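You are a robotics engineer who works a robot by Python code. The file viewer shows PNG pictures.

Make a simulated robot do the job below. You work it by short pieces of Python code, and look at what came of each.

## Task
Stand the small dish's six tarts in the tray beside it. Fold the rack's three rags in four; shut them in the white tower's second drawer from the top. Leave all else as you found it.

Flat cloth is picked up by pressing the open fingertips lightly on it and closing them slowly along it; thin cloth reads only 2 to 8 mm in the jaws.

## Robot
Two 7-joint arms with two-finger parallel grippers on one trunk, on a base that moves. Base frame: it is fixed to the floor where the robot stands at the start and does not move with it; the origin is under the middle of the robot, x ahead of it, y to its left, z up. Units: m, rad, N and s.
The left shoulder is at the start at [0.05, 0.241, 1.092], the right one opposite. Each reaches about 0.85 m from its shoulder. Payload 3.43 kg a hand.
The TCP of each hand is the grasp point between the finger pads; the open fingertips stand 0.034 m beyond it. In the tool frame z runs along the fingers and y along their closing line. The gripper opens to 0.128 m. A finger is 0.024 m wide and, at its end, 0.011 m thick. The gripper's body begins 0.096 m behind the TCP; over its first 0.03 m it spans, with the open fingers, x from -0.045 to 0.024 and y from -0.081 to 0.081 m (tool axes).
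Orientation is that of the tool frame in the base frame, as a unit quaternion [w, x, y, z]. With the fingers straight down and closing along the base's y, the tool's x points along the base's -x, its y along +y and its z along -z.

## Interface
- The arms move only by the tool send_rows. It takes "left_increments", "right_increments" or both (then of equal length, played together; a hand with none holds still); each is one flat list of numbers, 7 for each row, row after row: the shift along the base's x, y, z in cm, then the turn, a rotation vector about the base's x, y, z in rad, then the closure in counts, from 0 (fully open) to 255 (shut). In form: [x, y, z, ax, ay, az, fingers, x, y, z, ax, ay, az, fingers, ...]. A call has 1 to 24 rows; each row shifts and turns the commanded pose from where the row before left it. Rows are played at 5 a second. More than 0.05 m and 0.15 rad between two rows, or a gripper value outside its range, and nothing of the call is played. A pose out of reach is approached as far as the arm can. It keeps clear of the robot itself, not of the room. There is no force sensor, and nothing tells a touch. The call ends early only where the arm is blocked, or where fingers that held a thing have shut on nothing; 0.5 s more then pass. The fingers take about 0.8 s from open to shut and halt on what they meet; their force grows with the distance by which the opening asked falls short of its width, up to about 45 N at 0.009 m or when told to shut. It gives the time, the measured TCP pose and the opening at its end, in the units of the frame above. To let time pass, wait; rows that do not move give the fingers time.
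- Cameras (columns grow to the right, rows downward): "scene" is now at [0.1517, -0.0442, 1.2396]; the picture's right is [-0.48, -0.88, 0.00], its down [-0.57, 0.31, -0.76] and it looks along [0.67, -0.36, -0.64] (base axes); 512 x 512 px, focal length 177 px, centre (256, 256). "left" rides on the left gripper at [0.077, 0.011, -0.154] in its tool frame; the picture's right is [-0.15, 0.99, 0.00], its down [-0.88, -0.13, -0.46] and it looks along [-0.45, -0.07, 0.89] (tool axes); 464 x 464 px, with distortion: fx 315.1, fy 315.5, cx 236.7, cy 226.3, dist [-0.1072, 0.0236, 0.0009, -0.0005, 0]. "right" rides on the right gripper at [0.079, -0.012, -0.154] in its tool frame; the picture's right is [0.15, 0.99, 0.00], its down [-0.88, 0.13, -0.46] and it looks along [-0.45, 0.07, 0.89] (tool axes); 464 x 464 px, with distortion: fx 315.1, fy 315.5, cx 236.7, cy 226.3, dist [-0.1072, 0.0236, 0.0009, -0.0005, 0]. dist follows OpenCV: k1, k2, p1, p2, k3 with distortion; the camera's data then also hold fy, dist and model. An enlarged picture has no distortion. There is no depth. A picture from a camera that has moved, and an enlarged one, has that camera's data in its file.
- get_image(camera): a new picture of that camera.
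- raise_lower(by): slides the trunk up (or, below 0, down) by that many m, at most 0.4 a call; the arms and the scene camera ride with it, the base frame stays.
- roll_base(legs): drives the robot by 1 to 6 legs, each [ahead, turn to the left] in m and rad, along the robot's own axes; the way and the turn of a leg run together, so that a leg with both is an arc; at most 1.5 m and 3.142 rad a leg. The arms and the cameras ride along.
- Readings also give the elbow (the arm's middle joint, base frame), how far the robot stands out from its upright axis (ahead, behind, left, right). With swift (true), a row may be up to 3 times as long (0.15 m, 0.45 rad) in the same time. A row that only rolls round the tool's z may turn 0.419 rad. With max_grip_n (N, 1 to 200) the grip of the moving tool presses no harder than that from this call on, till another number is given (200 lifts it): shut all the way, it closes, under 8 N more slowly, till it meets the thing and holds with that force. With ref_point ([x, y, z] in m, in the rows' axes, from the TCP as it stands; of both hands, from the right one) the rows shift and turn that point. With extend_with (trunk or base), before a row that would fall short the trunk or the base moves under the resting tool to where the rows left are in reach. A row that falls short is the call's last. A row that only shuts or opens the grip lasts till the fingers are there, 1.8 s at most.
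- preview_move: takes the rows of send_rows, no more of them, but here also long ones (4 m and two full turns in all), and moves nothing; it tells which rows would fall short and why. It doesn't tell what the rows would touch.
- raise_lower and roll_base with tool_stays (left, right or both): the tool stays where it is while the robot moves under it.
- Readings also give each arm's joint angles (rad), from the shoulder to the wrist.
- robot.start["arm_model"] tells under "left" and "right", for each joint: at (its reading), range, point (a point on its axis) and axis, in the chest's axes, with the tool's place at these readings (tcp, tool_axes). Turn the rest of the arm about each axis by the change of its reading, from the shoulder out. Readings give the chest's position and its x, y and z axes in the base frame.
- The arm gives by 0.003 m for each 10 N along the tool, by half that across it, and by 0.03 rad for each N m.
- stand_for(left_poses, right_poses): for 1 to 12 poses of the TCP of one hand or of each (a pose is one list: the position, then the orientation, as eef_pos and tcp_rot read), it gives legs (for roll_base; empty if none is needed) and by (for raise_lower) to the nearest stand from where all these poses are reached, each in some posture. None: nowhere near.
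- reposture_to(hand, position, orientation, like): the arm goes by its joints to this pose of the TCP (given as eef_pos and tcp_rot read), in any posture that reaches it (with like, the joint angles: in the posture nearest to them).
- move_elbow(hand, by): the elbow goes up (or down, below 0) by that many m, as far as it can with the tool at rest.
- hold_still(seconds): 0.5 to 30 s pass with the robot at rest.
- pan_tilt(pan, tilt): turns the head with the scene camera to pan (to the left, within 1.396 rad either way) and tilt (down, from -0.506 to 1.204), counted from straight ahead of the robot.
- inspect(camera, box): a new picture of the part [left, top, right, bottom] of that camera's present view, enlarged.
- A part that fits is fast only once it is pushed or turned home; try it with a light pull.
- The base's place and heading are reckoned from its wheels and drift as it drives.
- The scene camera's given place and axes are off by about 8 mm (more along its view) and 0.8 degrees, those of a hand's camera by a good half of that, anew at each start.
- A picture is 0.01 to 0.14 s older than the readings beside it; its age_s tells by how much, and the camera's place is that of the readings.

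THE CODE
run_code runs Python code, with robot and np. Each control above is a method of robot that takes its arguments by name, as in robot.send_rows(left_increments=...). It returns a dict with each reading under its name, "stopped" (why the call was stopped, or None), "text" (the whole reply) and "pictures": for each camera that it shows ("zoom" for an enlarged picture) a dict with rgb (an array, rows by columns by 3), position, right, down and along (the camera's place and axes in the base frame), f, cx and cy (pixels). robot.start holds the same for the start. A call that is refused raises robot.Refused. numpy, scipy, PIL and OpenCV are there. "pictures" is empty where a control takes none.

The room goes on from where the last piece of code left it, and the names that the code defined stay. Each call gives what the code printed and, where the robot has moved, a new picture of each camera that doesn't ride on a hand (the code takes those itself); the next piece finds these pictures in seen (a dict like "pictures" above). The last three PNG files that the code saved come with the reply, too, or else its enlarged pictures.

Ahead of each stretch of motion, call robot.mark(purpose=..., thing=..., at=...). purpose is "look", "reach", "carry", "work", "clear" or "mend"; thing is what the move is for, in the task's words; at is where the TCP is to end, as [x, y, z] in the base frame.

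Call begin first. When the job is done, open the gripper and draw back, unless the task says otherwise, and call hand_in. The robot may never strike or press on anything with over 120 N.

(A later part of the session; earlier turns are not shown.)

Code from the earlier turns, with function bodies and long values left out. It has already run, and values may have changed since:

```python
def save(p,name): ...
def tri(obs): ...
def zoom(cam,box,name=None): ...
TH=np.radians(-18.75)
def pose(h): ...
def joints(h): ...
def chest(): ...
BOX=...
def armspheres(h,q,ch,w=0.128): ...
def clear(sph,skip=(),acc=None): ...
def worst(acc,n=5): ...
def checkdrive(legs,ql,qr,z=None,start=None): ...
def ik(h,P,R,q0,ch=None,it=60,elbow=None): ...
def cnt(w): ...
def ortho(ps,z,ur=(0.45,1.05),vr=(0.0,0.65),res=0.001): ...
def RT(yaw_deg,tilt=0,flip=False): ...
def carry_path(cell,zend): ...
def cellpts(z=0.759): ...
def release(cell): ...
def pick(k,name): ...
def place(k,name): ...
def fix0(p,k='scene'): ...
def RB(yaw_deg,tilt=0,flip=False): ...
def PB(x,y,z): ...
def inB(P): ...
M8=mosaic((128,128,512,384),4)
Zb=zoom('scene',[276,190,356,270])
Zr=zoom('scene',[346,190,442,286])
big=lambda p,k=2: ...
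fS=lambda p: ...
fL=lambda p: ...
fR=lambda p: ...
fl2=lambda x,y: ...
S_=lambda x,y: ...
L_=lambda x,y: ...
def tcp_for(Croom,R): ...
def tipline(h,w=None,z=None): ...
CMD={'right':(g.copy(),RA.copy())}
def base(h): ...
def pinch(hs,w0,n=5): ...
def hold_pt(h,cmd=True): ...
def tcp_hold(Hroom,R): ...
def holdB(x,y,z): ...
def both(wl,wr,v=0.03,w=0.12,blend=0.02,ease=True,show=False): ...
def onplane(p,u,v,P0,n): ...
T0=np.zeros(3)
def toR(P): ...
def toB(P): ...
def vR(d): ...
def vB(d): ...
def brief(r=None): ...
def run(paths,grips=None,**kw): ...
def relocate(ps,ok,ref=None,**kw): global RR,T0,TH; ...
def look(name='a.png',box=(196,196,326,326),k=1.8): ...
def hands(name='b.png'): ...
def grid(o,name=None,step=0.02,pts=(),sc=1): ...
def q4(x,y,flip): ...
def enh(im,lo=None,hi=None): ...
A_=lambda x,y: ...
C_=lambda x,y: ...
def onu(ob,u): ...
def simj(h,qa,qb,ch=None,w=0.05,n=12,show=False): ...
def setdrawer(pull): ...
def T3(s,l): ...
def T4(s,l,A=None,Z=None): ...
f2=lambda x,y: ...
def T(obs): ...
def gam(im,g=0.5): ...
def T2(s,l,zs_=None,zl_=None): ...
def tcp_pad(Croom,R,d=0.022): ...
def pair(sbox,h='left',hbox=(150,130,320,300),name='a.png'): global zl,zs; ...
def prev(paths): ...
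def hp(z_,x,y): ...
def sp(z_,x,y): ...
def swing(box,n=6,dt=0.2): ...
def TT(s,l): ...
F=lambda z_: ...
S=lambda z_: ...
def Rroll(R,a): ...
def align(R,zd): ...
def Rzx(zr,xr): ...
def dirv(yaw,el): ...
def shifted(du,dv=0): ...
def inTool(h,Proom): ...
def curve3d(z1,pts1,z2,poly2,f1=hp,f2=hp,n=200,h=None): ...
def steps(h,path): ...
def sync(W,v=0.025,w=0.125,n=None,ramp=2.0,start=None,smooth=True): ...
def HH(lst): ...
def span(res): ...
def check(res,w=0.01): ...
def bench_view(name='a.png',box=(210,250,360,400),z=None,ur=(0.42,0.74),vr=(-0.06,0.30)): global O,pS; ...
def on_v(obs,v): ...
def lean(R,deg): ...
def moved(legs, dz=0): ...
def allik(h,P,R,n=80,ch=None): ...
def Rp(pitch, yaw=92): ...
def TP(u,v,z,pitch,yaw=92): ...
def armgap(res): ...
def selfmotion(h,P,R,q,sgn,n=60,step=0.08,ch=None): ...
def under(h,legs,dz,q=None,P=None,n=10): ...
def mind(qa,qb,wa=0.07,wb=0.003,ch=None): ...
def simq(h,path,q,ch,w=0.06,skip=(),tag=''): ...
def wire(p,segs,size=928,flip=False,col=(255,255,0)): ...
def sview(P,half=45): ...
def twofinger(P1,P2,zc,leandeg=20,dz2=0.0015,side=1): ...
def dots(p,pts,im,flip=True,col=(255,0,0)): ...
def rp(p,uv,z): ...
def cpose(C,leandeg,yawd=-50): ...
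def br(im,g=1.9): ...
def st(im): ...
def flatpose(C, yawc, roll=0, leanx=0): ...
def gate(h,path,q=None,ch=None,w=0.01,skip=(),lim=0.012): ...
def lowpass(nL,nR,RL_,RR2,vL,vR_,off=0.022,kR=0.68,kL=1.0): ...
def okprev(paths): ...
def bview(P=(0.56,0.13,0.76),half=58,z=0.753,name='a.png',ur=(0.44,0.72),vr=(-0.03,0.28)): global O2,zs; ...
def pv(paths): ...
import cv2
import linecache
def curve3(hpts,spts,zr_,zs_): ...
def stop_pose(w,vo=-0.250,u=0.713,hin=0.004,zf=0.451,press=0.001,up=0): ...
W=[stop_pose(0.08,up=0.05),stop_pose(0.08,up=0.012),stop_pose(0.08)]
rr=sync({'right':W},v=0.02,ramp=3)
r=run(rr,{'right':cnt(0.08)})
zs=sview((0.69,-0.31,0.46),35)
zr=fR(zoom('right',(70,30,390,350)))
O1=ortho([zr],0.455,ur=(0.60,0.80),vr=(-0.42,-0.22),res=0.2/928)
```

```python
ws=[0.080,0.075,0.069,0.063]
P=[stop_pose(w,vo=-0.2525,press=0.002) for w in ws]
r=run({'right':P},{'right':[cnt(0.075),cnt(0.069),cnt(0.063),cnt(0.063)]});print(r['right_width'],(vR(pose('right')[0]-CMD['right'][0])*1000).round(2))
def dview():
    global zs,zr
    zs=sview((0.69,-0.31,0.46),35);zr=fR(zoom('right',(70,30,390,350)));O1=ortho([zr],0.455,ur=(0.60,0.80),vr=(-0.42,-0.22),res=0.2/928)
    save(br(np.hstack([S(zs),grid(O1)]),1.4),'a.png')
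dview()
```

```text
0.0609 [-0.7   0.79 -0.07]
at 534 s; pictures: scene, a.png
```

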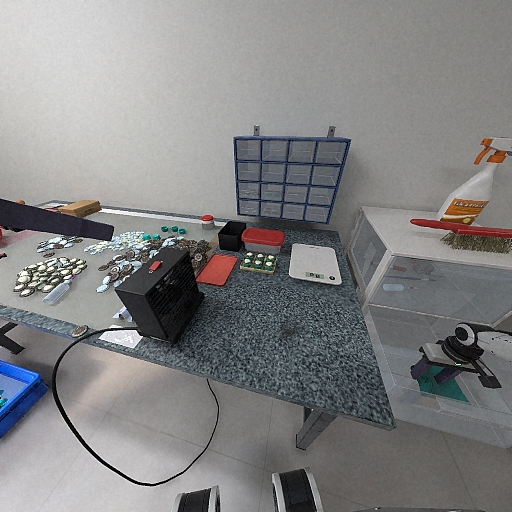

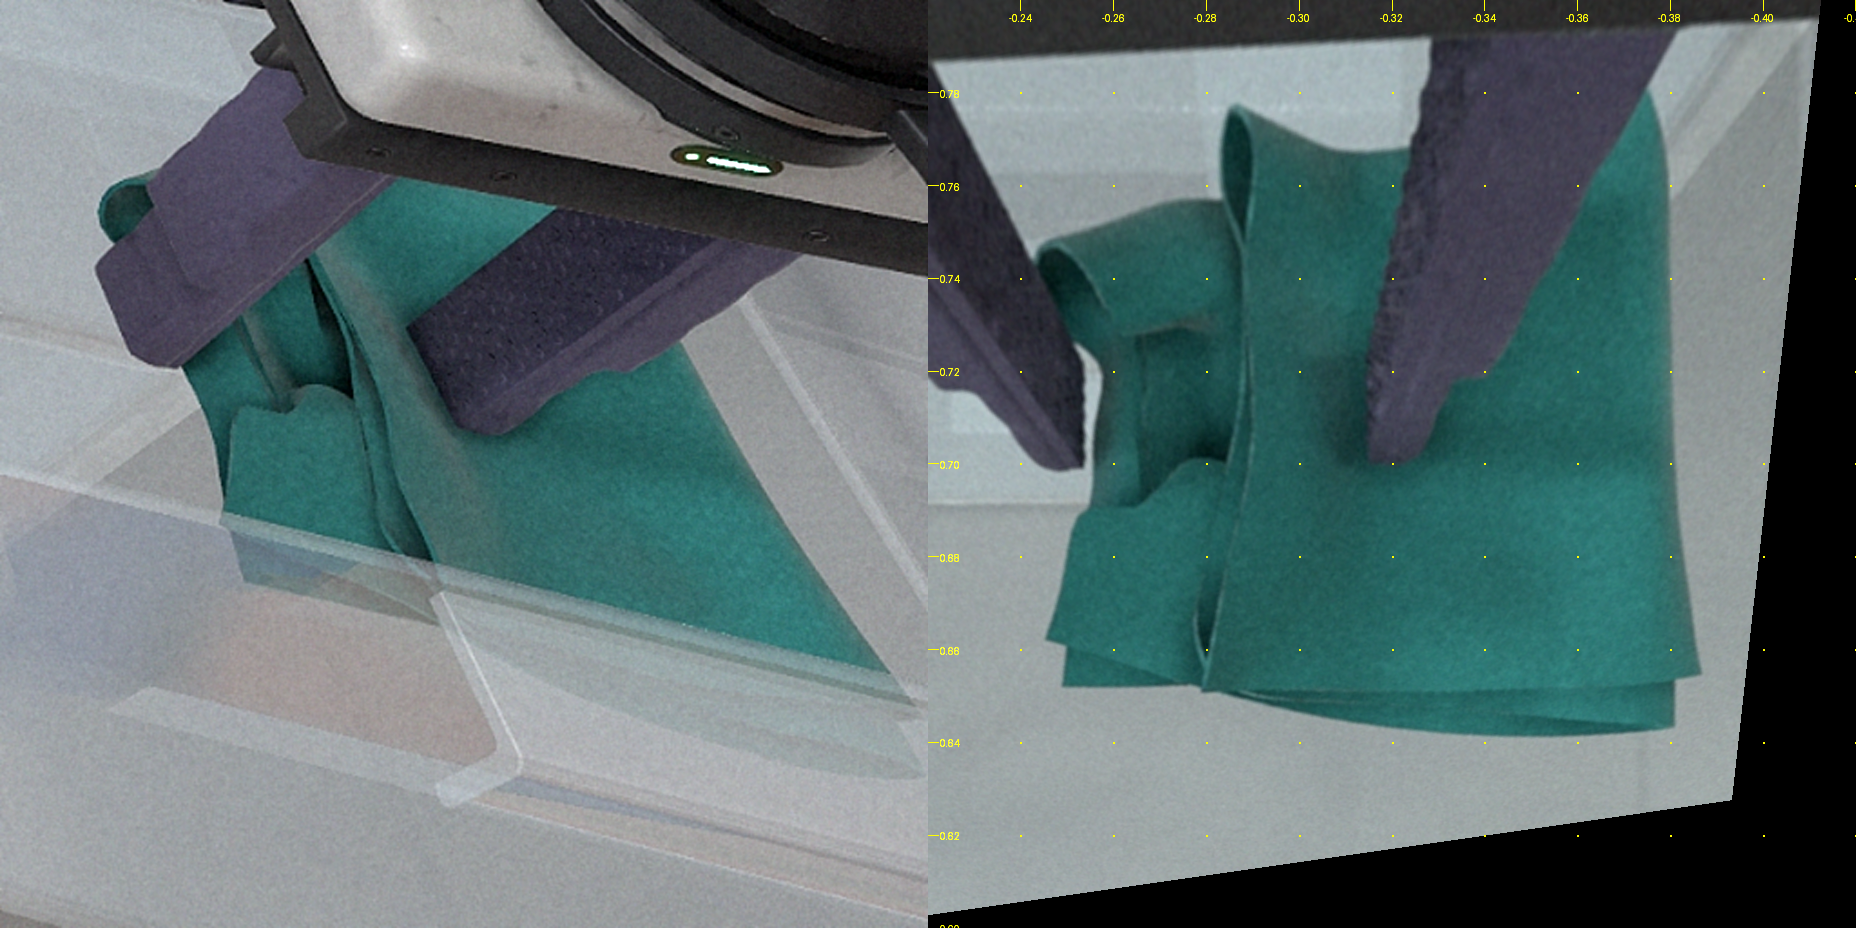

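```python
ws=[0.061,0.055,0.048,0.042]
P=[stop_pose(w,vo=-0.2535,press=0.002,hin=0.0045) for w in ws]
r=run({'right':P},{'right':[cnt(0.056),cnt(0.05),cnt(0.044),cnt(0.044)]});print(r['right_width'],(vR(pose('right')[0]-CMD['right'][0])*1000).round(2))
dview()
```

```text
0.0418 [-0.15 -0.04 -0.07]
at 535 s; pictures: scene, a.png
```

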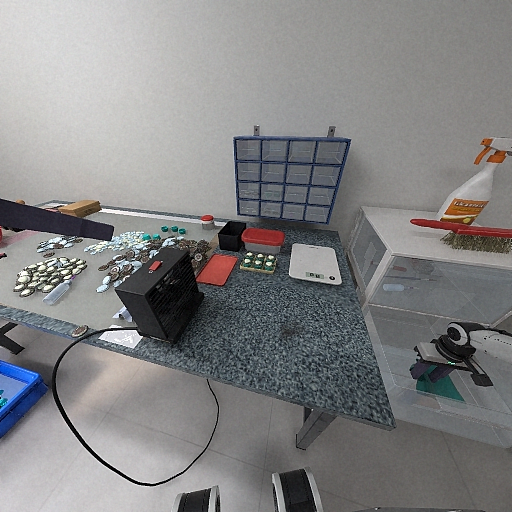

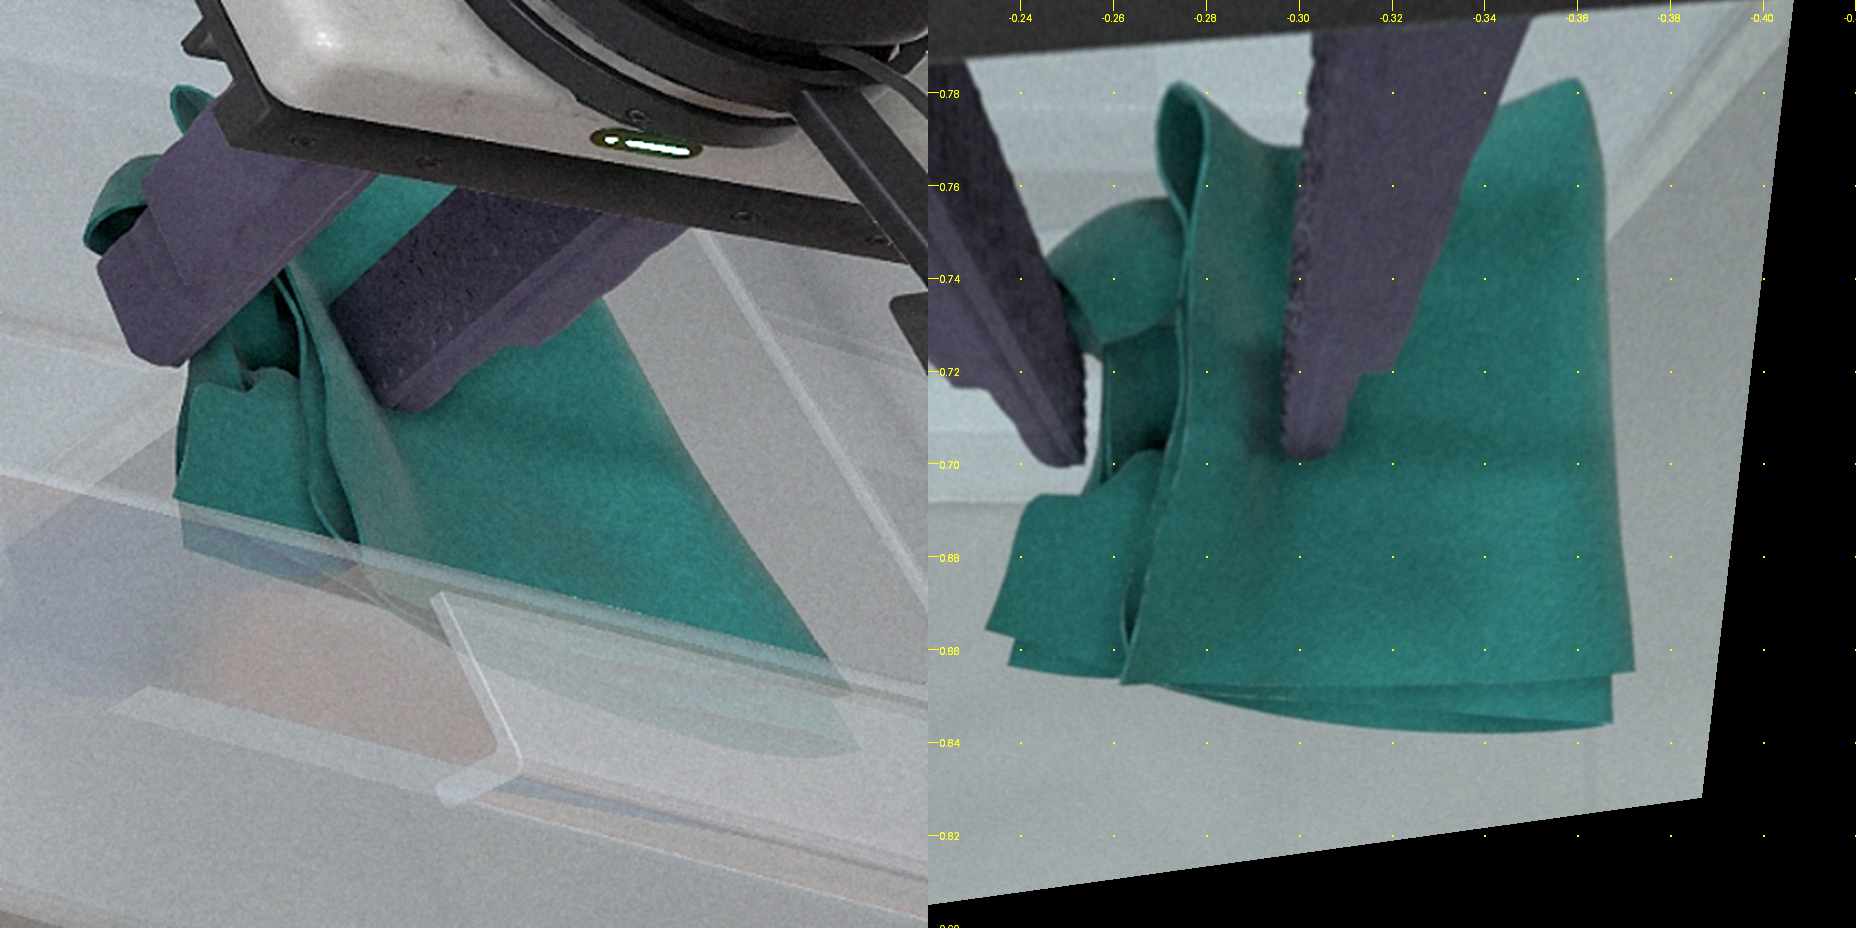

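```python
P=[stop_pose(0.042,vo=-0.2535,press=0.002,hin=h) for h in(0.0052,0.006,0.0067)]
r=run({'right':P});print(r['right_width'],(vR(pose('right')[0]-CMD['right'][0])*1000).round(2))
dview()
```

```text
0.042 [-0.48  0.04 -0.38]
at 537 s; pictures: scene, a.png
```

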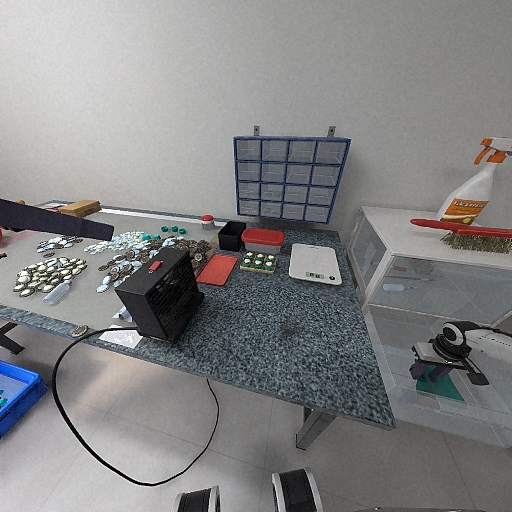

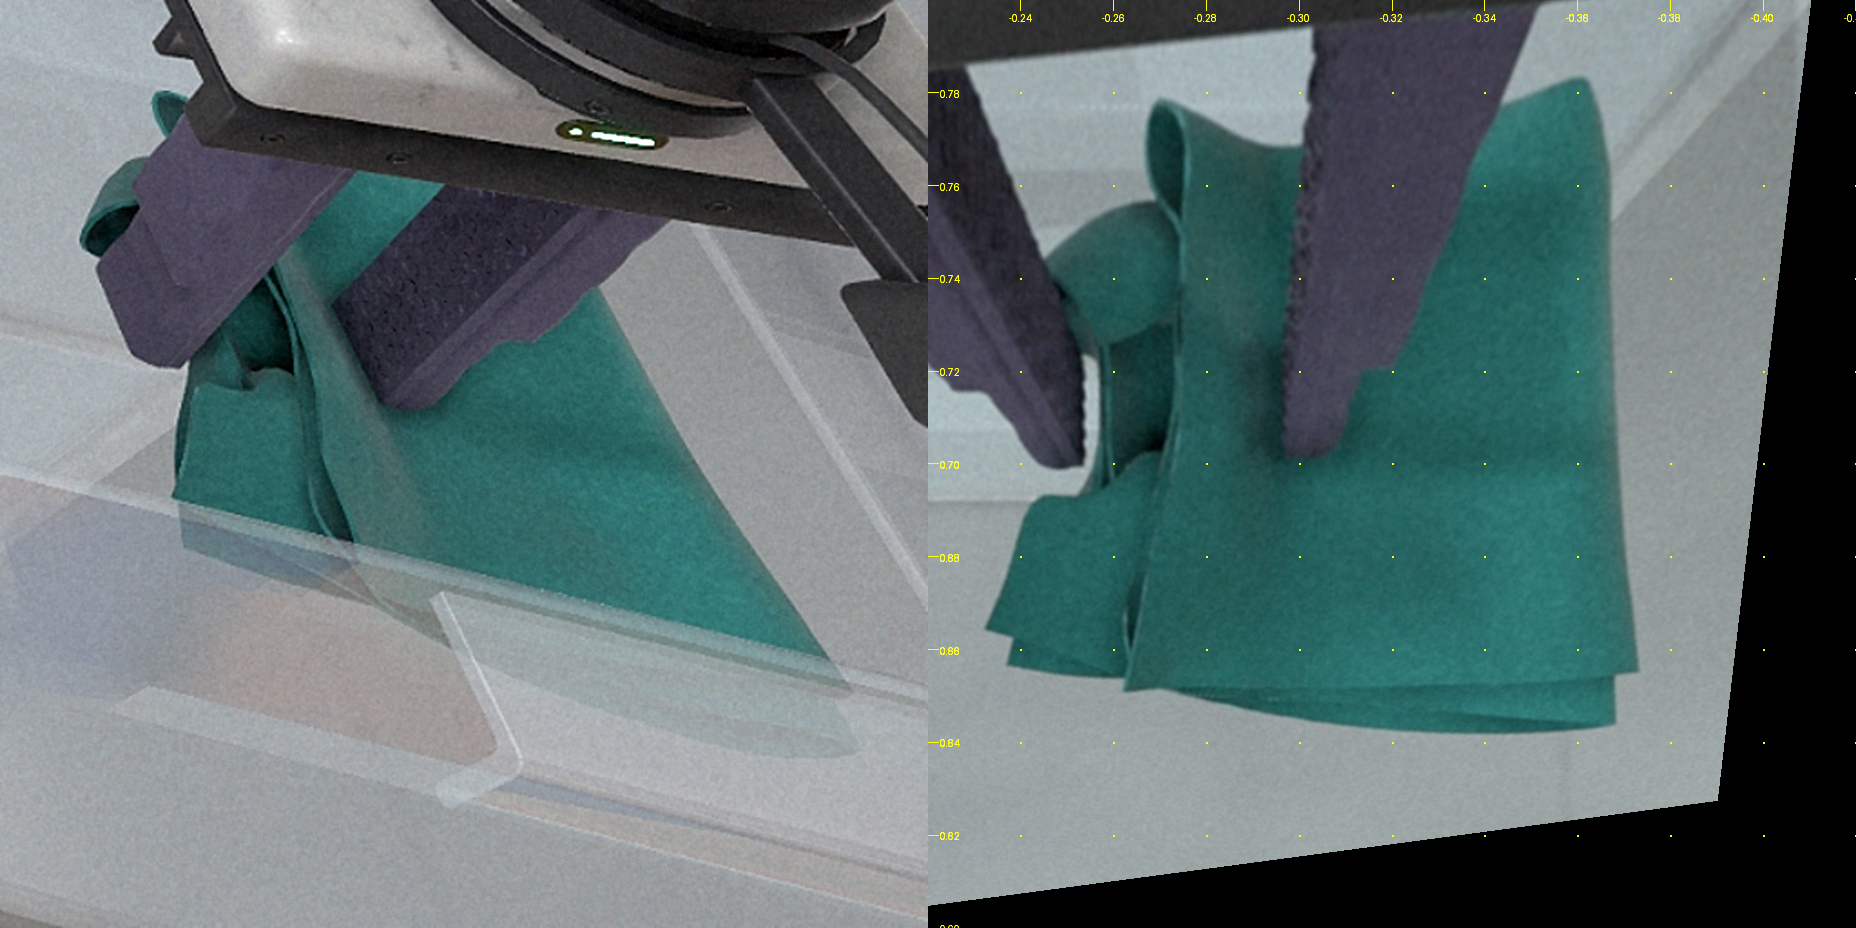

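```python
ws=[0.042,0.036,0.029]
P=[stop_pose(w,vo=-0.2545,press=0.002,hin=0.007) for w in ws]
r=run({'right':P},{'right':[cnt(0.037),cnt(0.031),cnt(0.031)]});print(r['right_width'],(vR(pose('right')[0]-CMD['right'][0])*1000).round(2))
dview()
```

```text
0.0309 [ 0.14  0.7  -0.24]
at 538 s; pictures: scene, a.png
```

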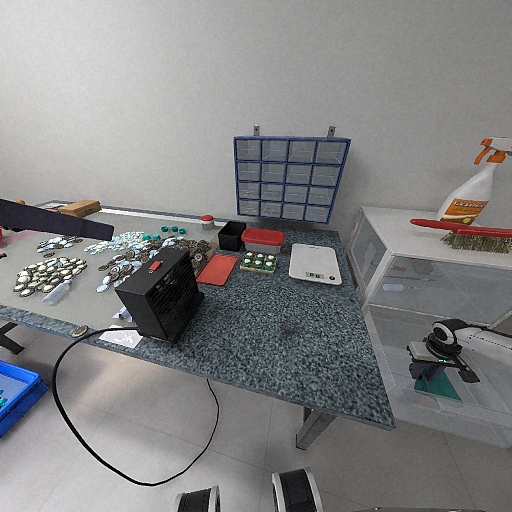

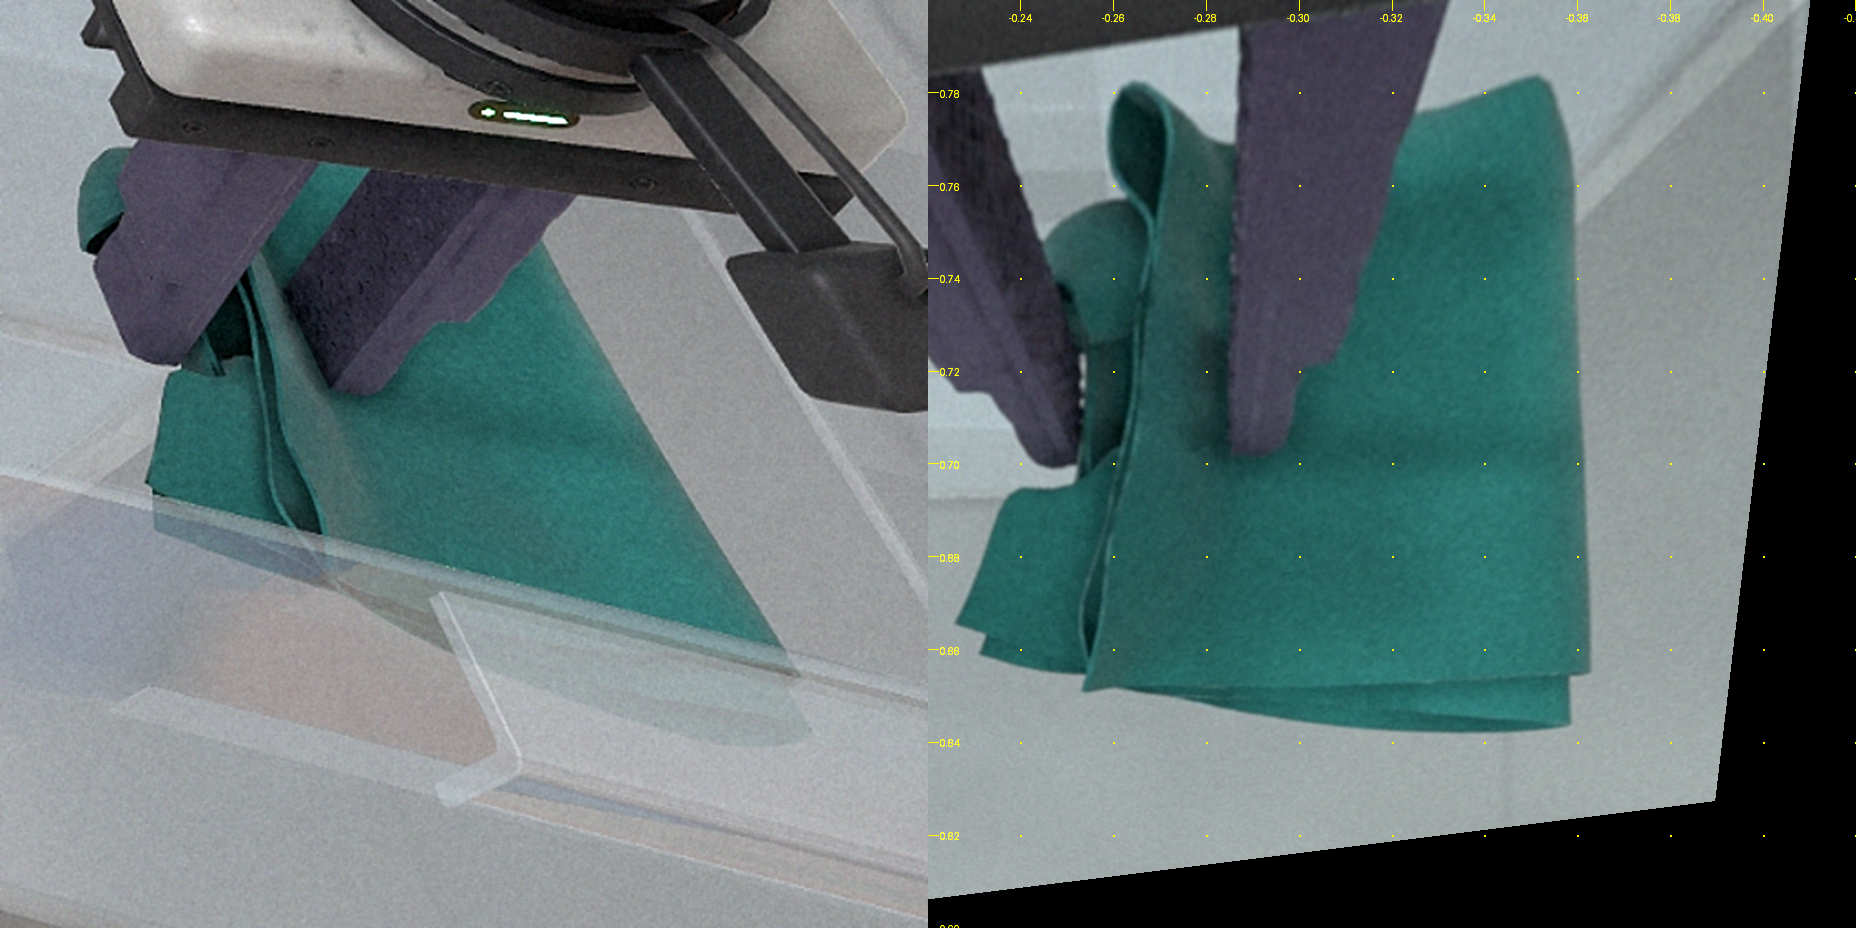

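```python
W=[stop_pose(0.031,vo=-0.2535-0.042,press=0.002,hin=0.007)]
rr=sync({'right':W},v=0.011)
W2=[stop_pose(0.031,vo=-0.295,press=0.002,hin=0.007,up=0.02),TP(0.712,-0.305,0.52,-97,90),TP(0.707,-0.29,0.575,-93,90)]
r2=sync({'right':W2},start={'right':W[-1]},v=0.02,ramp=3)
P=rr['right']+r2['right'];gate('right',P,w=0.031,skip=[('dfloor','finger')],lim=0.02);okprev({'right':P})
r=run(rr)
robot.mark(purpose='clear',thing='folded teal rag',at=[float(x) for x in W2[-1][0]])
r=run(r2)
zs=sview((0.69,-0.33,0.46),35);zr=fR(zoom('right',(110,40,330,260)));O1=ortho([zr],0.455,ur=(0.60,0.80),vr=(-0.43,-0.23),res=0.2/928)
save(br(np.hstack([S(zs),grid(O1)]),1.4),'a.png')
```

```text
right err 0.0 q [ 0.65  1.51 -1.14  1.28  1.61 -1.09  0.12] [('tophandle', 'r.wrist', 0.036), ('dfront', 'r.cam', 0.039), ('tophandle', 'r.fore', 0.043)]
every row is in reach
right off by mm [-0.3  1.3 -0.6]
right off by mm [-0.3  1.  -1.2]
at 542 s; pictures: scene, a.png
```

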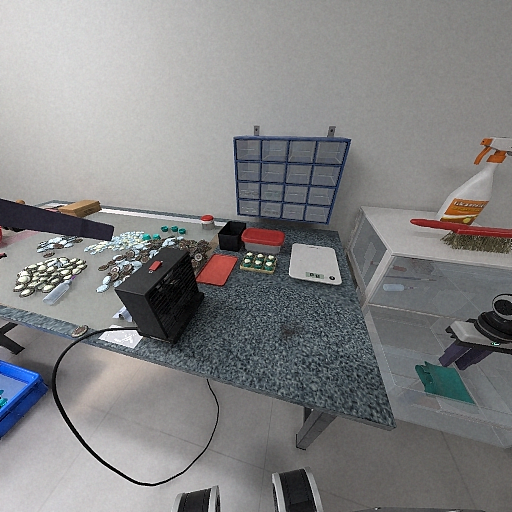

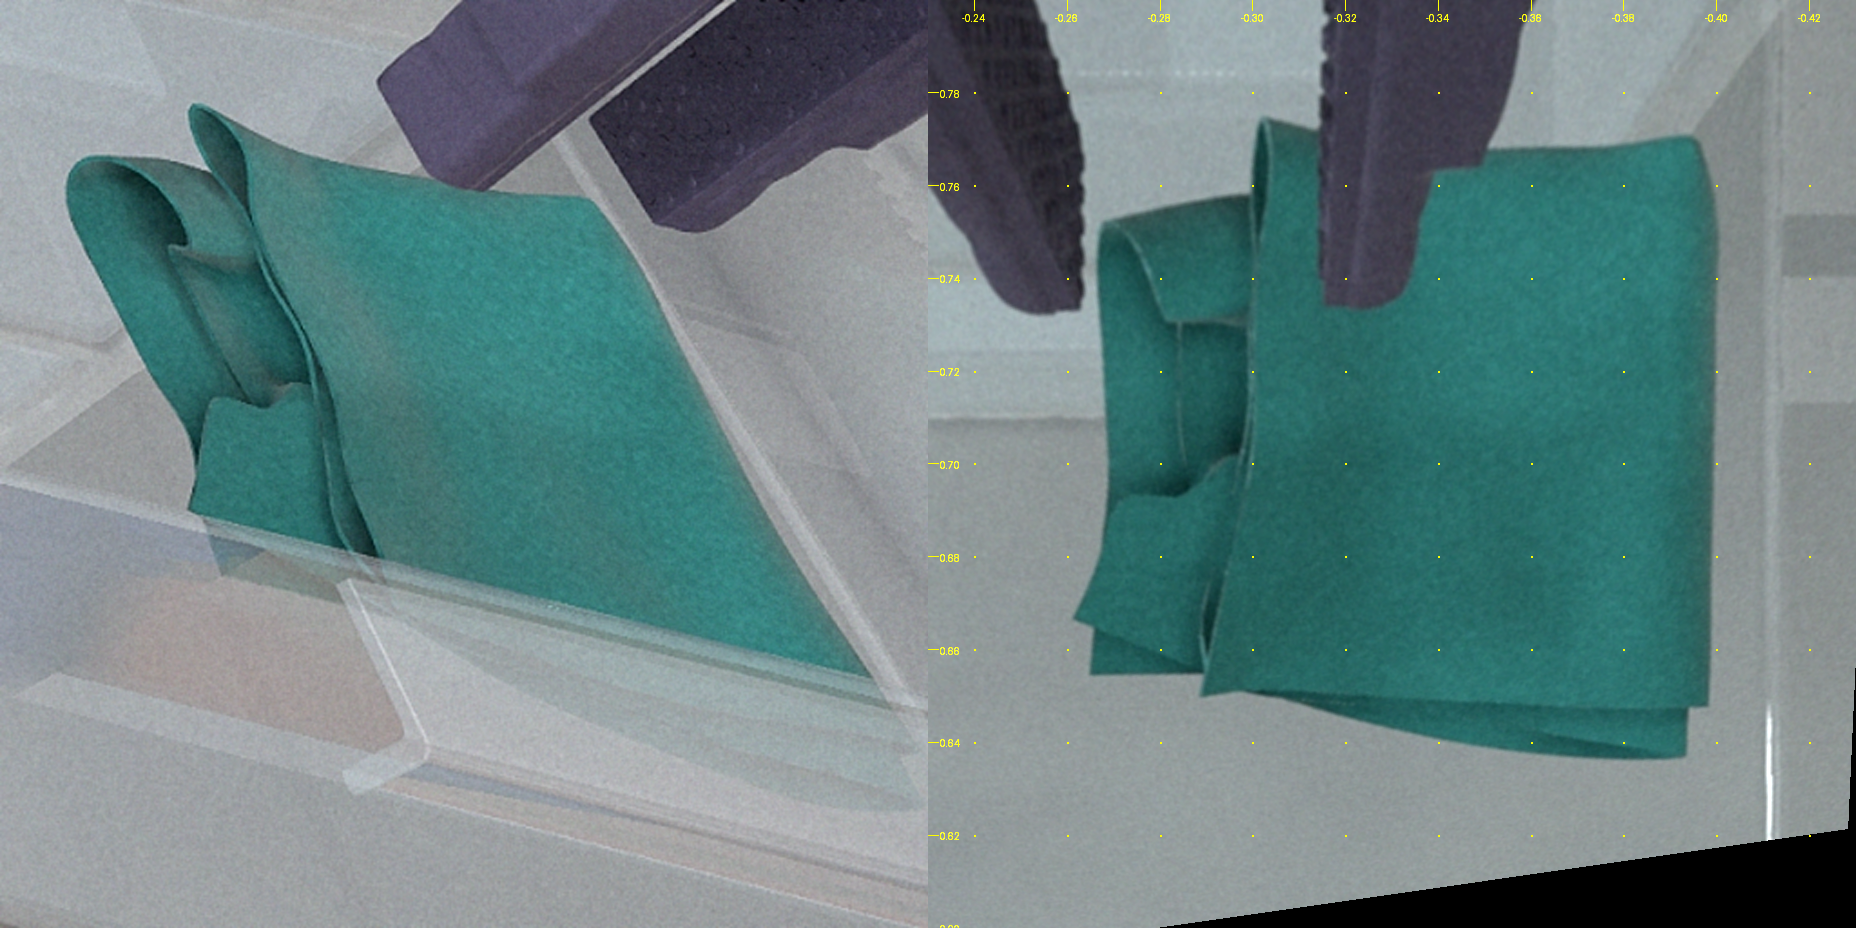

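```python
for k,v in BOX.items(): print(k,np.round(v,3).tolist())
brief()
```

```text
bench [[0.454, 0.025, 0.715], [1.25, 2.0, 0.746]]
leg [[0.5, 0.05, 0.0], [0.545, 0.095, 0.72]]
heater [[0.49, 0.485, 0.74], [0.646, 0.56, 0.915]]
heaterfoot [[0.49, 0.45, 0.74], [0.646, 0.57, 0.765]]
tower [[0.823, -0.437, 0.655], [1.25, -0.047, 0.885]]
spray [[0.84, -0.42, 0.88], [1.1, -0.1, 1.16]]
cabinet [[1.02, 0.1, 0.83], [1.26, 0.52, 1.14]]
post [[0.314, -0.47, 0.0], [0.357, -0.424, 1.52]]
shelf [[-0.58, -0.88, 1.104], [0.355, -0.425, 1.146]]
shelfup [[-0.58, -0.88, 1.455], [0.355, -0.425, 1.51]]
shelflow [[-0.58, -0.88, 0.0], [0.355, -0.425, 0.8]]
scale [[0.78, 0.06, 0.74], [0.97, 0.235, 0.765]]
wall [[-2.0, -1.2, 0.0], [2.0, -0.88, 2.5]]
blackbox [[0.88, 0.43, 0.74], [0.99, 0.535, 0.825]]
lidbox [[0.899, 0.265, 0.74], [1.0, 0.44, 0.82]]
post2 [[-0.6, -0.47, 0.0], [-0.53, -0.42, 1.52]]
tartbox [[0.02, -0.7, 1.148], [0.175, -0.595, 1.215]]
table2 [[-2.0, -0.9, 0.0], [-0.59, -0.42, 0.78]]
dfront [[0.569, -0.42, 0.44], [0.574, -0.06, 0.655]]
dhandle [[0.544, -0.333, 0.618], [0.569, -0.15, 0.643]]
dleft [[0.569, -0.066, 0.44], [0.823, -0.06, 0.655]]
dright [[0.569, -0.42, 0.44], [0.823, -0.414, 0.655]]
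dfloor [[0.569, -0.42, 0.44], [0.823, -0.06, 0.448]]
towerlow [[0.823, -0.437, 0.0], [1.25, -0.047, 0.44]]
tophandle [[0.797, -0.333, 0.835], [0.823, -0.15, 0.862]]
left tcp [0.4862 0.5485 1.0508] hold [0.5048 0.5471 1.0245] z-axis [ 0.781 -0.059 -0.622] y-axis [0.078 0.997 0.002] w 0.044 elbow [0.124 0.756 1.05 ] q [ 1.9   1.26 -1.09  2.32  1.63 -1.37  0.71]
right tcp [ 0.7067 -0.2872  0.6078] hold [ 0.6977 -0.2889  0.5769] z-axis [-0.001 -0.055 -0.998] y-axis [-0.001  0.998 -0.055] w 0.0309 elbow [ 0.44  -0.281  0.98 ] q [ 0.61  1.51 -1.1   1.28  1.6  -1.1   0.13]
base uv [0.1675 0.2041] head 20.6 chest z 1.006 out [0.46, 0.28, 0.6, 0.72]
at 542 s; pictures: none, as the robot has not moved
```

```python
save(np.hstack([big(Zb)[100:900,:940],big(Zr)[150:950,:940]]),'a.png')
# the old pictures were taken before the room frame was re-located: use the old frame
print(T0,np.degrees(TH))
save(cv2.resize(M8['rgb'],None,fx=1.2,fy=1.2),'b.png')
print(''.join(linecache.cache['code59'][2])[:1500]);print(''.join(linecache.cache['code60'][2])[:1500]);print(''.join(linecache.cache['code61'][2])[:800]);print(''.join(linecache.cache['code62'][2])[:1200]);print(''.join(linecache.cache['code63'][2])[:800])
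```

```text
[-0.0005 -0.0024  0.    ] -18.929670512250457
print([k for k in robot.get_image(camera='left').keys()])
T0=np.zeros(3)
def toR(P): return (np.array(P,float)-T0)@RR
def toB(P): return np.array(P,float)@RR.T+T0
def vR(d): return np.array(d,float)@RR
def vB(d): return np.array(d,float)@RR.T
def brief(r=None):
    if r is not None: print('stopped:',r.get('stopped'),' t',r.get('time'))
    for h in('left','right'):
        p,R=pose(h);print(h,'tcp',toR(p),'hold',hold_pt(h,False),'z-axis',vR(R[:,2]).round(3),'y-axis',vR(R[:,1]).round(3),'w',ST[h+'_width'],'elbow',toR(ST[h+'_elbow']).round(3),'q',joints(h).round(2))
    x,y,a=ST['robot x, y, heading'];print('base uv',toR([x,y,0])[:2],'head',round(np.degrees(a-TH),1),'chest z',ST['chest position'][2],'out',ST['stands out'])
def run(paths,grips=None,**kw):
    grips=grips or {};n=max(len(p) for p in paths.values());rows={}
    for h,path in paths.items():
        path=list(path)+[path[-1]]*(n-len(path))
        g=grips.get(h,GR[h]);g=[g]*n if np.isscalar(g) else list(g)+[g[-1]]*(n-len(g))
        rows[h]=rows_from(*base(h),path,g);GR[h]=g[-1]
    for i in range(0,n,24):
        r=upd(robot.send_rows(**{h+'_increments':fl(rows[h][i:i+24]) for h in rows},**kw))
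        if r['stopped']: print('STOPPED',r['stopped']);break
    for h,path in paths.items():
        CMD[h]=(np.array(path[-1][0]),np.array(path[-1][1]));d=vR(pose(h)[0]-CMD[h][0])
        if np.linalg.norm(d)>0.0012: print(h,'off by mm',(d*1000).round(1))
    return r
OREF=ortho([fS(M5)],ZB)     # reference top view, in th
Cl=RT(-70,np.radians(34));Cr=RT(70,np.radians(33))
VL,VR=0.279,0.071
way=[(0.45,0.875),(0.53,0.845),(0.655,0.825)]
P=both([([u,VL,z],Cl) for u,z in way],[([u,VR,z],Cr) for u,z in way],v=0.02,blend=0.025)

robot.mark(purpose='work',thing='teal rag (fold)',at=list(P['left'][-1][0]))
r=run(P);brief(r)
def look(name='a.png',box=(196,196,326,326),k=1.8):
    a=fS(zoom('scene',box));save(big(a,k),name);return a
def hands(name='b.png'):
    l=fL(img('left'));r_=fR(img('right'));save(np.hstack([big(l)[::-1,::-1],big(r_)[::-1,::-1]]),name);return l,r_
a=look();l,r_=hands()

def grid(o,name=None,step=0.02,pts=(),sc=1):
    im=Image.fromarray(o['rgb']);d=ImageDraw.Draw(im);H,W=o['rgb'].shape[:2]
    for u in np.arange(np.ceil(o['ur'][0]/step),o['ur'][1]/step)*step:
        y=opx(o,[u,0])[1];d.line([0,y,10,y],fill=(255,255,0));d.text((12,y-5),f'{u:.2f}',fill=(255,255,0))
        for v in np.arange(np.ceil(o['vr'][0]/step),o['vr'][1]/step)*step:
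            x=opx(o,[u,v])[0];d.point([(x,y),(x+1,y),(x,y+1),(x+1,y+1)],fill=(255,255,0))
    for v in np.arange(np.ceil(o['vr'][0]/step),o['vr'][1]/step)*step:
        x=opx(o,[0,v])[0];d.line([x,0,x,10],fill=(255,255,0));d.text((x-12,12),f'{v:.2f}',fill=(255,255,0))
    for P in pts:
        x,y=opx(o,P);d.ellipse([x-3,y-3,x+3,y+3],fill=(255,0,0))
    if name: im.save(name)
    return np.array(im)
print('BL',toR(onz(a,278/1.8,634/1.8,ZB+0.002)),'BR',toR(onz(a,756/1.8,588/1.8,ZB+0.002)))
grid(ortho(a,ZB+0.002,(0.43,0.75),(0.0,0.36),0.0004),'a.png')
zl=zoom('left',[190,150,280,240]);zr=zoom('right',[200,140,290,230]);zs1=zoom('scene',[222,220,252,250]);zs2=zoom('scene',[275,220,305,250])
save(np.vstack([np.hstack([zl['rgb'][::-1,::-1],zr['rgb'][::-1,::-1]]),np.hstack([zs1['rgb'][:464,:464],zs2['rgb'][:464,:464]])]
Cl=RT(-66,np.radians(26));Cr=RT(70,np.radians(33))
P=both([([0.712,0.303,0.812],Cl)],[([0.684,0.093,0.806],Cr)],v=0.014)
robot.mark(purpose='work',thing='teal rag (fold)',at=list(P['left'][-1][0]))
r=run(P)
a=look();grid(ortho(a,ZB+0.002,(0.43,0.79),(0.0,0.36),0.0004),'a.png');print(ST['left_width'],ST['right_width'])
at 542 s; pictures: a.png, b.png
```

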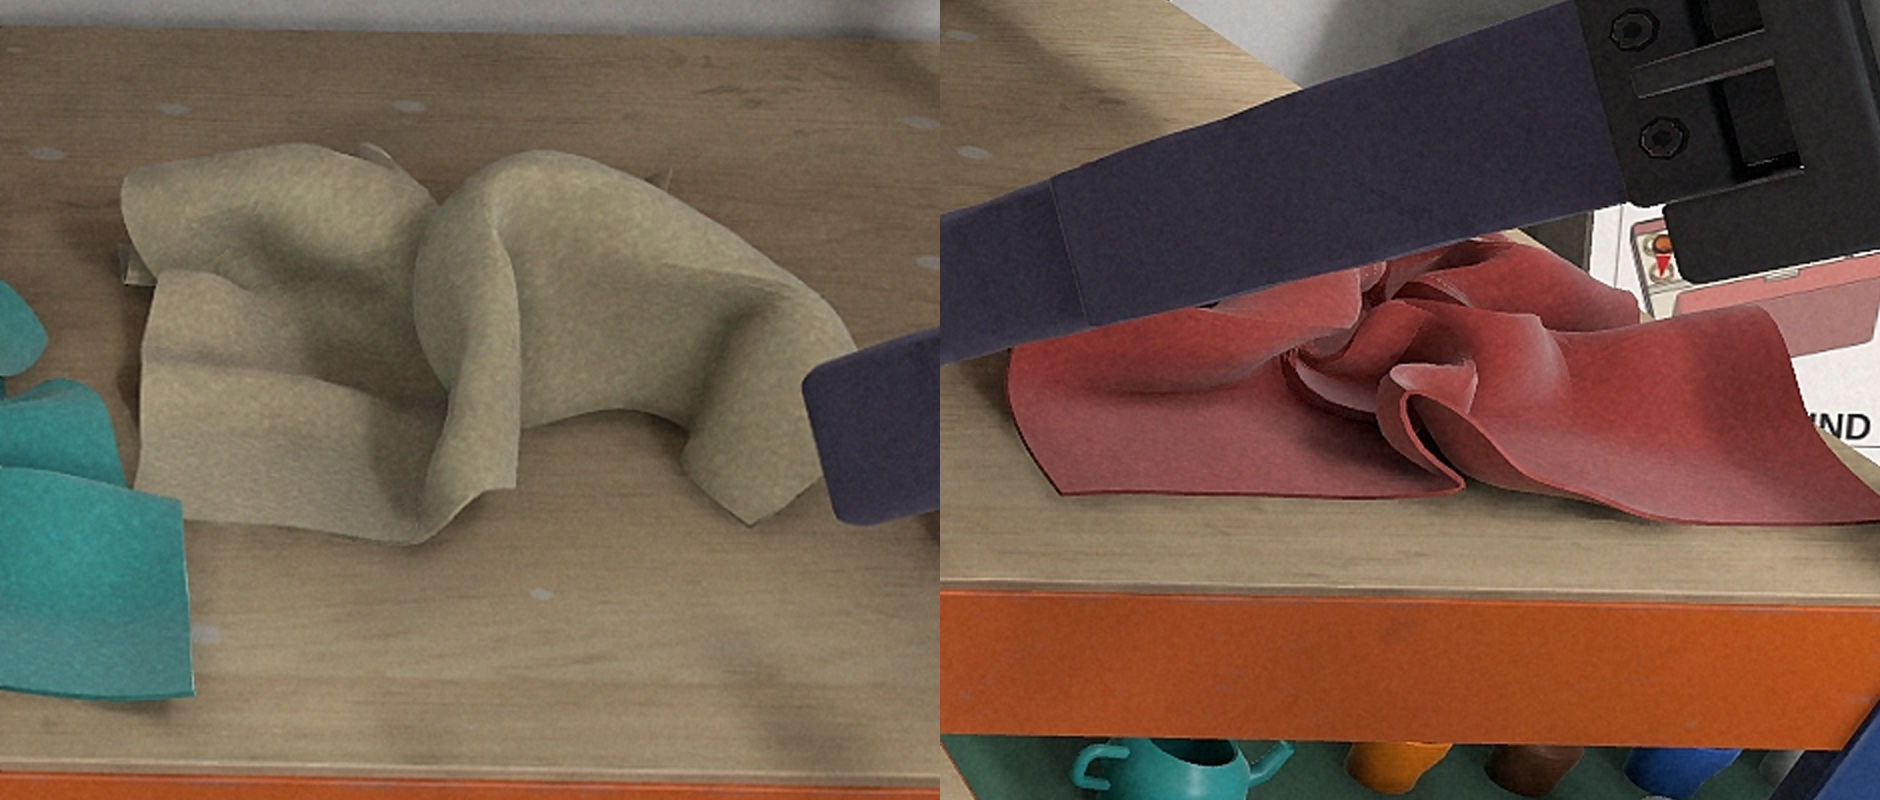

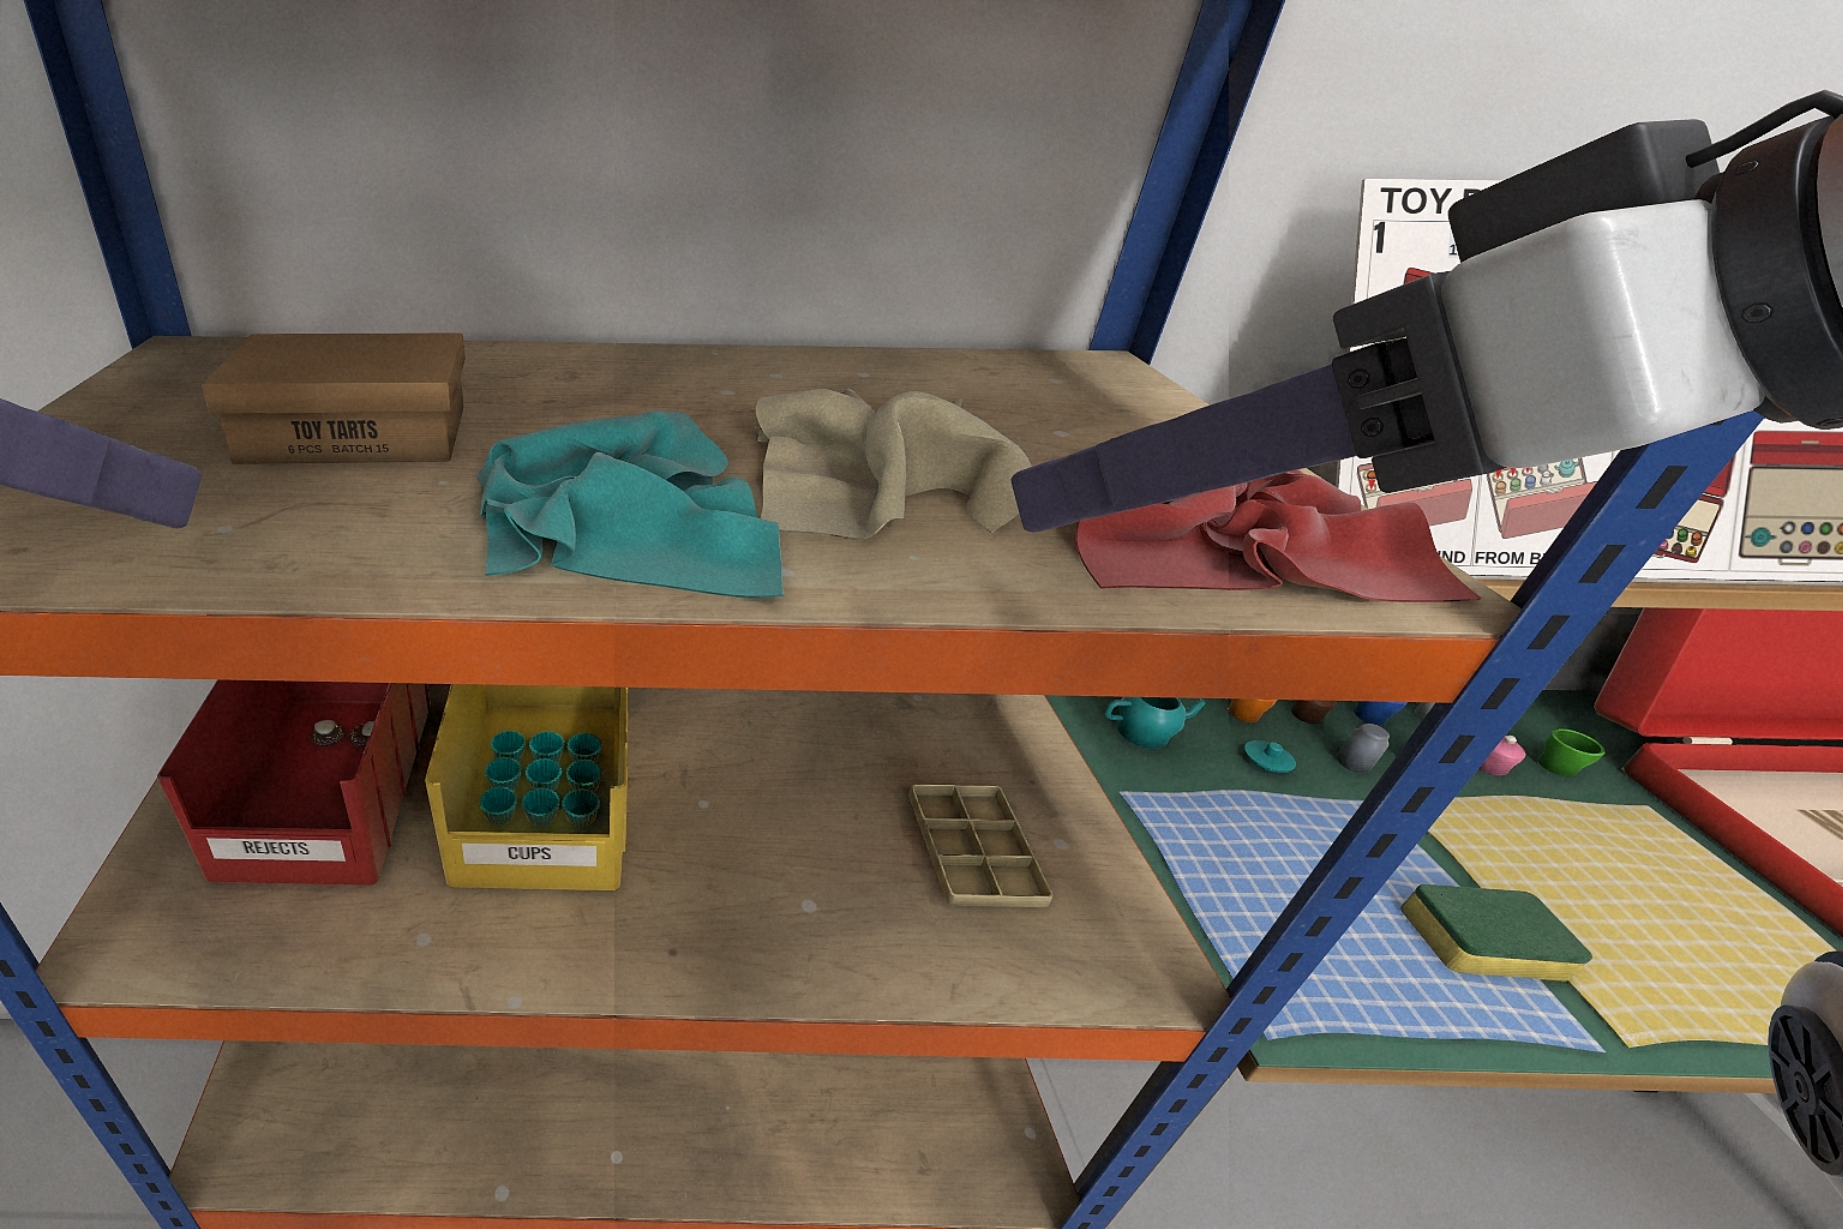

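```python
dz=0.22;c0=chest();ch2=(c0[0]+[0,0,dz],c0[1]);up=np.array([0,0,dz])
acc={}
for k in np.linspace(0,1,12):
    c=(c0[0]+up*k,c0[1]);clear(armspheres('right',joints('right'),c,0.04),acc=acc);clear(armspheres('left',joints('left'),c,0.05),acc=acc)
print('raise',worst(acc))
pr,Rr=pose('right');pl,Rl=pose('left')
WR=[(toB([0.66,-0.17,1.0]),RT(22,0.35)),(PB(0.45,-0.23,1.26),RB(25,0.9))]
rr=sync({'right':WR},start={'right':(pr+up,Rr)},v=0.045,w=0.14);print(len(rr['right']))
qr=simq('right',rr['right'],joints('right'),ch2,0.05)
ql=joints('left')
for legs in ([[-0.26,-0.9],[0,-1.42],[0.26,0.39]],[[-0.27,-0.75],[0,-1.62],[0.25,0.44]],[[-0.30,-0.75],[0,-1.62],[0.24,0.44]]):
    s=checkdrive(legs[:1],ql,qr,z=1.226);s=checkdrive(legs,ql,qr,z=1.226)
```

```text
raise [('tophandle', 'r.wrist', 0.038), ('tophandle', 'r.fore', 0.045), ('tophandle', 'r.body', 0.045), ('tower', 'r.wrist', 0.064), ('tower', 'r.fore', 0.071)]
16
 right err 0.0 q [ 0.08  2.07  0.42  2.25  1.88 -0.77  0.51] elb [ 0.4  -0.25  1.38] [('post', 'r.fore', 0.068), ('post', 'r.upper', 0.068), ('tophandle', 'r.finger', 0.08), ('tophandle', 'r.body', 0.085)]
end [-0.0828  0.2269] -30.974953443644225 [('shelfup', 'r.fore', 0.065), ('shelfup', 'r.upper', 0.065), ('post', 'r.fore', 0.075), ('post', 'r.upper', 0.075), ('leg', 'knee', 0.089)]
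end [-0.1329 -0.0266] -89.98960634211903 [('post2', 'r.body', 0.047), ('post2', 'r.finger', 0.048), ('shelfup', 'r.fore', 0.065), ('shelfup', 'r.upper', 0.065), ('shelfup', 'r.wrist', 0.068)]
end [-0.0962  0.2082] -22.380586516681895 [('shelfup', 'r.fore', 0.061), ('shelfup', 'r.upper', 0.061), ('post', 'r.fore', 0.075), ('post', 'r.upper', 0.075), ('leg', 'knee', 0.089)]
end [-0.1503 -0.0338] -89.98960634211907 [('post2', 'r.finger', 0.026), ('post2', 'r.body', 0.027), ('shelfup', 'r.fore', 0.061), ('shelfup', 'r.upper', 0.061), ('shelfup', 'r.wrist', 0.063)]
end [-0.1255  0.2087] -22.380586516681895 [('shelfup', 'r.fore', 0.059), ('shelfup', 'r.upper', 0.059), ('post', 'r.fore', 0.074), ('post', 'r.upper', 0.074), ('leg', 'knee', 0.089)]
end [-0.1775 -0.0237] -89.98960634211907 [('post2', 'r.finger', 0.003), ('post2', 'r.body', 0.008), ('post2', 'r.wrist', 0.047), ('shelfup', 'r.fore', 0.059), ('shelfup', 'r.upper', 0.059)]
at 542 s; pictures: none, as the robot has not moved
```

```python
PR,RR_=PB(0.45,-0.22,1.26),RB(25,0.9)
qT=ik('right',PR,RR_,joints('left'),ch2);print(qT[0].round(2),qT[1],toR(qT[2][3]).round(2));qT=qT[0]
simj('right',joints('right'),qT,ch=ch2,show=True,w=0.04)
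for legs in ([[-0.12,-0.55],[-0.30,-1.30],[0,-0.45],[0.36,0.37]],[[-0.14,-0.55],[-0.32,-1.38],[0.33,0]],[[-0.20,-0.55],[-0.30,-1.38],[0.34,0]],[[-0.5,-1.93],[0.39,0]]):
    s=checkdrive(legs[:-1],ql,qT,z=1.226);s=checkdrive(legs,ql,qT,z=1.226)
```

```text
[ 1.84  1.27 -1.13  2.26  1.57 -1.31  0.65] 1.5644157528705202e-12 [ 0.5  -0.24  1.26]
0.0 [ 0.707 -0.287  0.827] [ 0.44  -0.281  1.2  ]
0.09 [ 0.737 -0.226  0.852] [ 0.446 -0.277  1.199]
0.18 [ 0.762 -0.168  0.884] [ 0.453 -0.274  1.198]
0.27 [ 0.78  -0.112  0.924] [ 0.46 -0.27  1.2 ]
0.36 [ 0.789 -0.061  0.968] [ 0.468 -0.266  1.202]
0.45 [ 0.791 -0.014  1.015] [ 0.475 -0.261  1.207]
0.55 [0.785 0.027 1.063] [ 0.482 -0.257  1.212]
0.64 [0.772 0.064 1.11 ] [ 0.488 -0.253  1.22 ]
0.73 [0.752 0.095 1.155] [ 0.494 -0.248  1.229]
0.82 [0.727 0.12  1.195] [ 0.498 -0.245  1.239]
0.91 [0.698 0.141 1.231] [ 0.501 -0.241  1.251]
1.0 [0.666 0.156 1.26 ] [ 0.503 -0.238  1.264]
right joint path [('spray', 'r.body', 0.01), ('tophandle', 'r.finger', 0.015), ('tower', 'r.finger', 0.02), ('spray', 'r.finger', 0.03), ('spray', 'r.wrist', 0.042)]
end [-0.1369  0.4023] -111.18904476195955 [('post', 'r.fore', 0.04), ('post', 'r.upper', 0.04), ('shelf', 'r.fore', 0.078), ('shelf', 'r.upper', 0.078), ('leg', 'knee', 0.089)]
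end [-0.2027  0.0504] -89.9896063421192 [('post2', 'r.finger', 0.023), ('post2', 'r.body', 0.036), ('post', 'r.fore', 0.04), ('post', 'r.upper', 0.04), ('shelf', 'r.fore', 0.078)]
end [-0.1583  0.4201] -89.9896063421192 [('post', 'r.fore', 0.039), ('post', 'r.upper', 0.039), ('shelf', 'r.fore', 0.077), ('shelf', 'r.upper', 0.077), ('leg', 'knee', 0.089)]
end [-0.1582  0.0901] -89.9896063421192 [('post', 'r.fore', 0.039), ('post', 'r.upper', 0.039), ('shelf', 'r.fore', 0.077), ('shelf', 'r.upper', 0.077), ('post2', 'r.finger', 0.08)]
end [-0.2056  0.4009] -89.9896063421192 [('post', 'r.fore', 0.043), ('post', 'r.upper', 0.043), ('shelf', 'r.fore', 0.074), ('shelf', 'r.upper', 0.074), ('leg', 'knee', 0.089)]
end [-0.2055  0.0609] -89.9896063421192 [('post2', 'r.finger', 0.025), ('post', 'r.fore', 0.043), ('post', 'r.upper', 0.043), ('post2', 'r.body', 0.045), ('shelf', 'r.fore', 0.074)]
end [-0.1828  0.4466] -89.98960634211892 [('post', 'r.fore', 0.04), ('post', 'r.upper', 0.04), ('shelf', 'r.fore', 0.077), ('shelf', 'r.upper', 0.077), ('leg', 'knee', 0.089)]
end [-0.1827  0.0566] -89.98960634211892 [('post', 'r.fore', 0.04), ('post', 'r.upper', 0.04), ('post2', 'r.finger', 0.044), ('post2', 'r.body', 0.052), ('shelf', 'r.fore', 0.077)]
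at 542 s; pictures: none, as the robot has not moved
```

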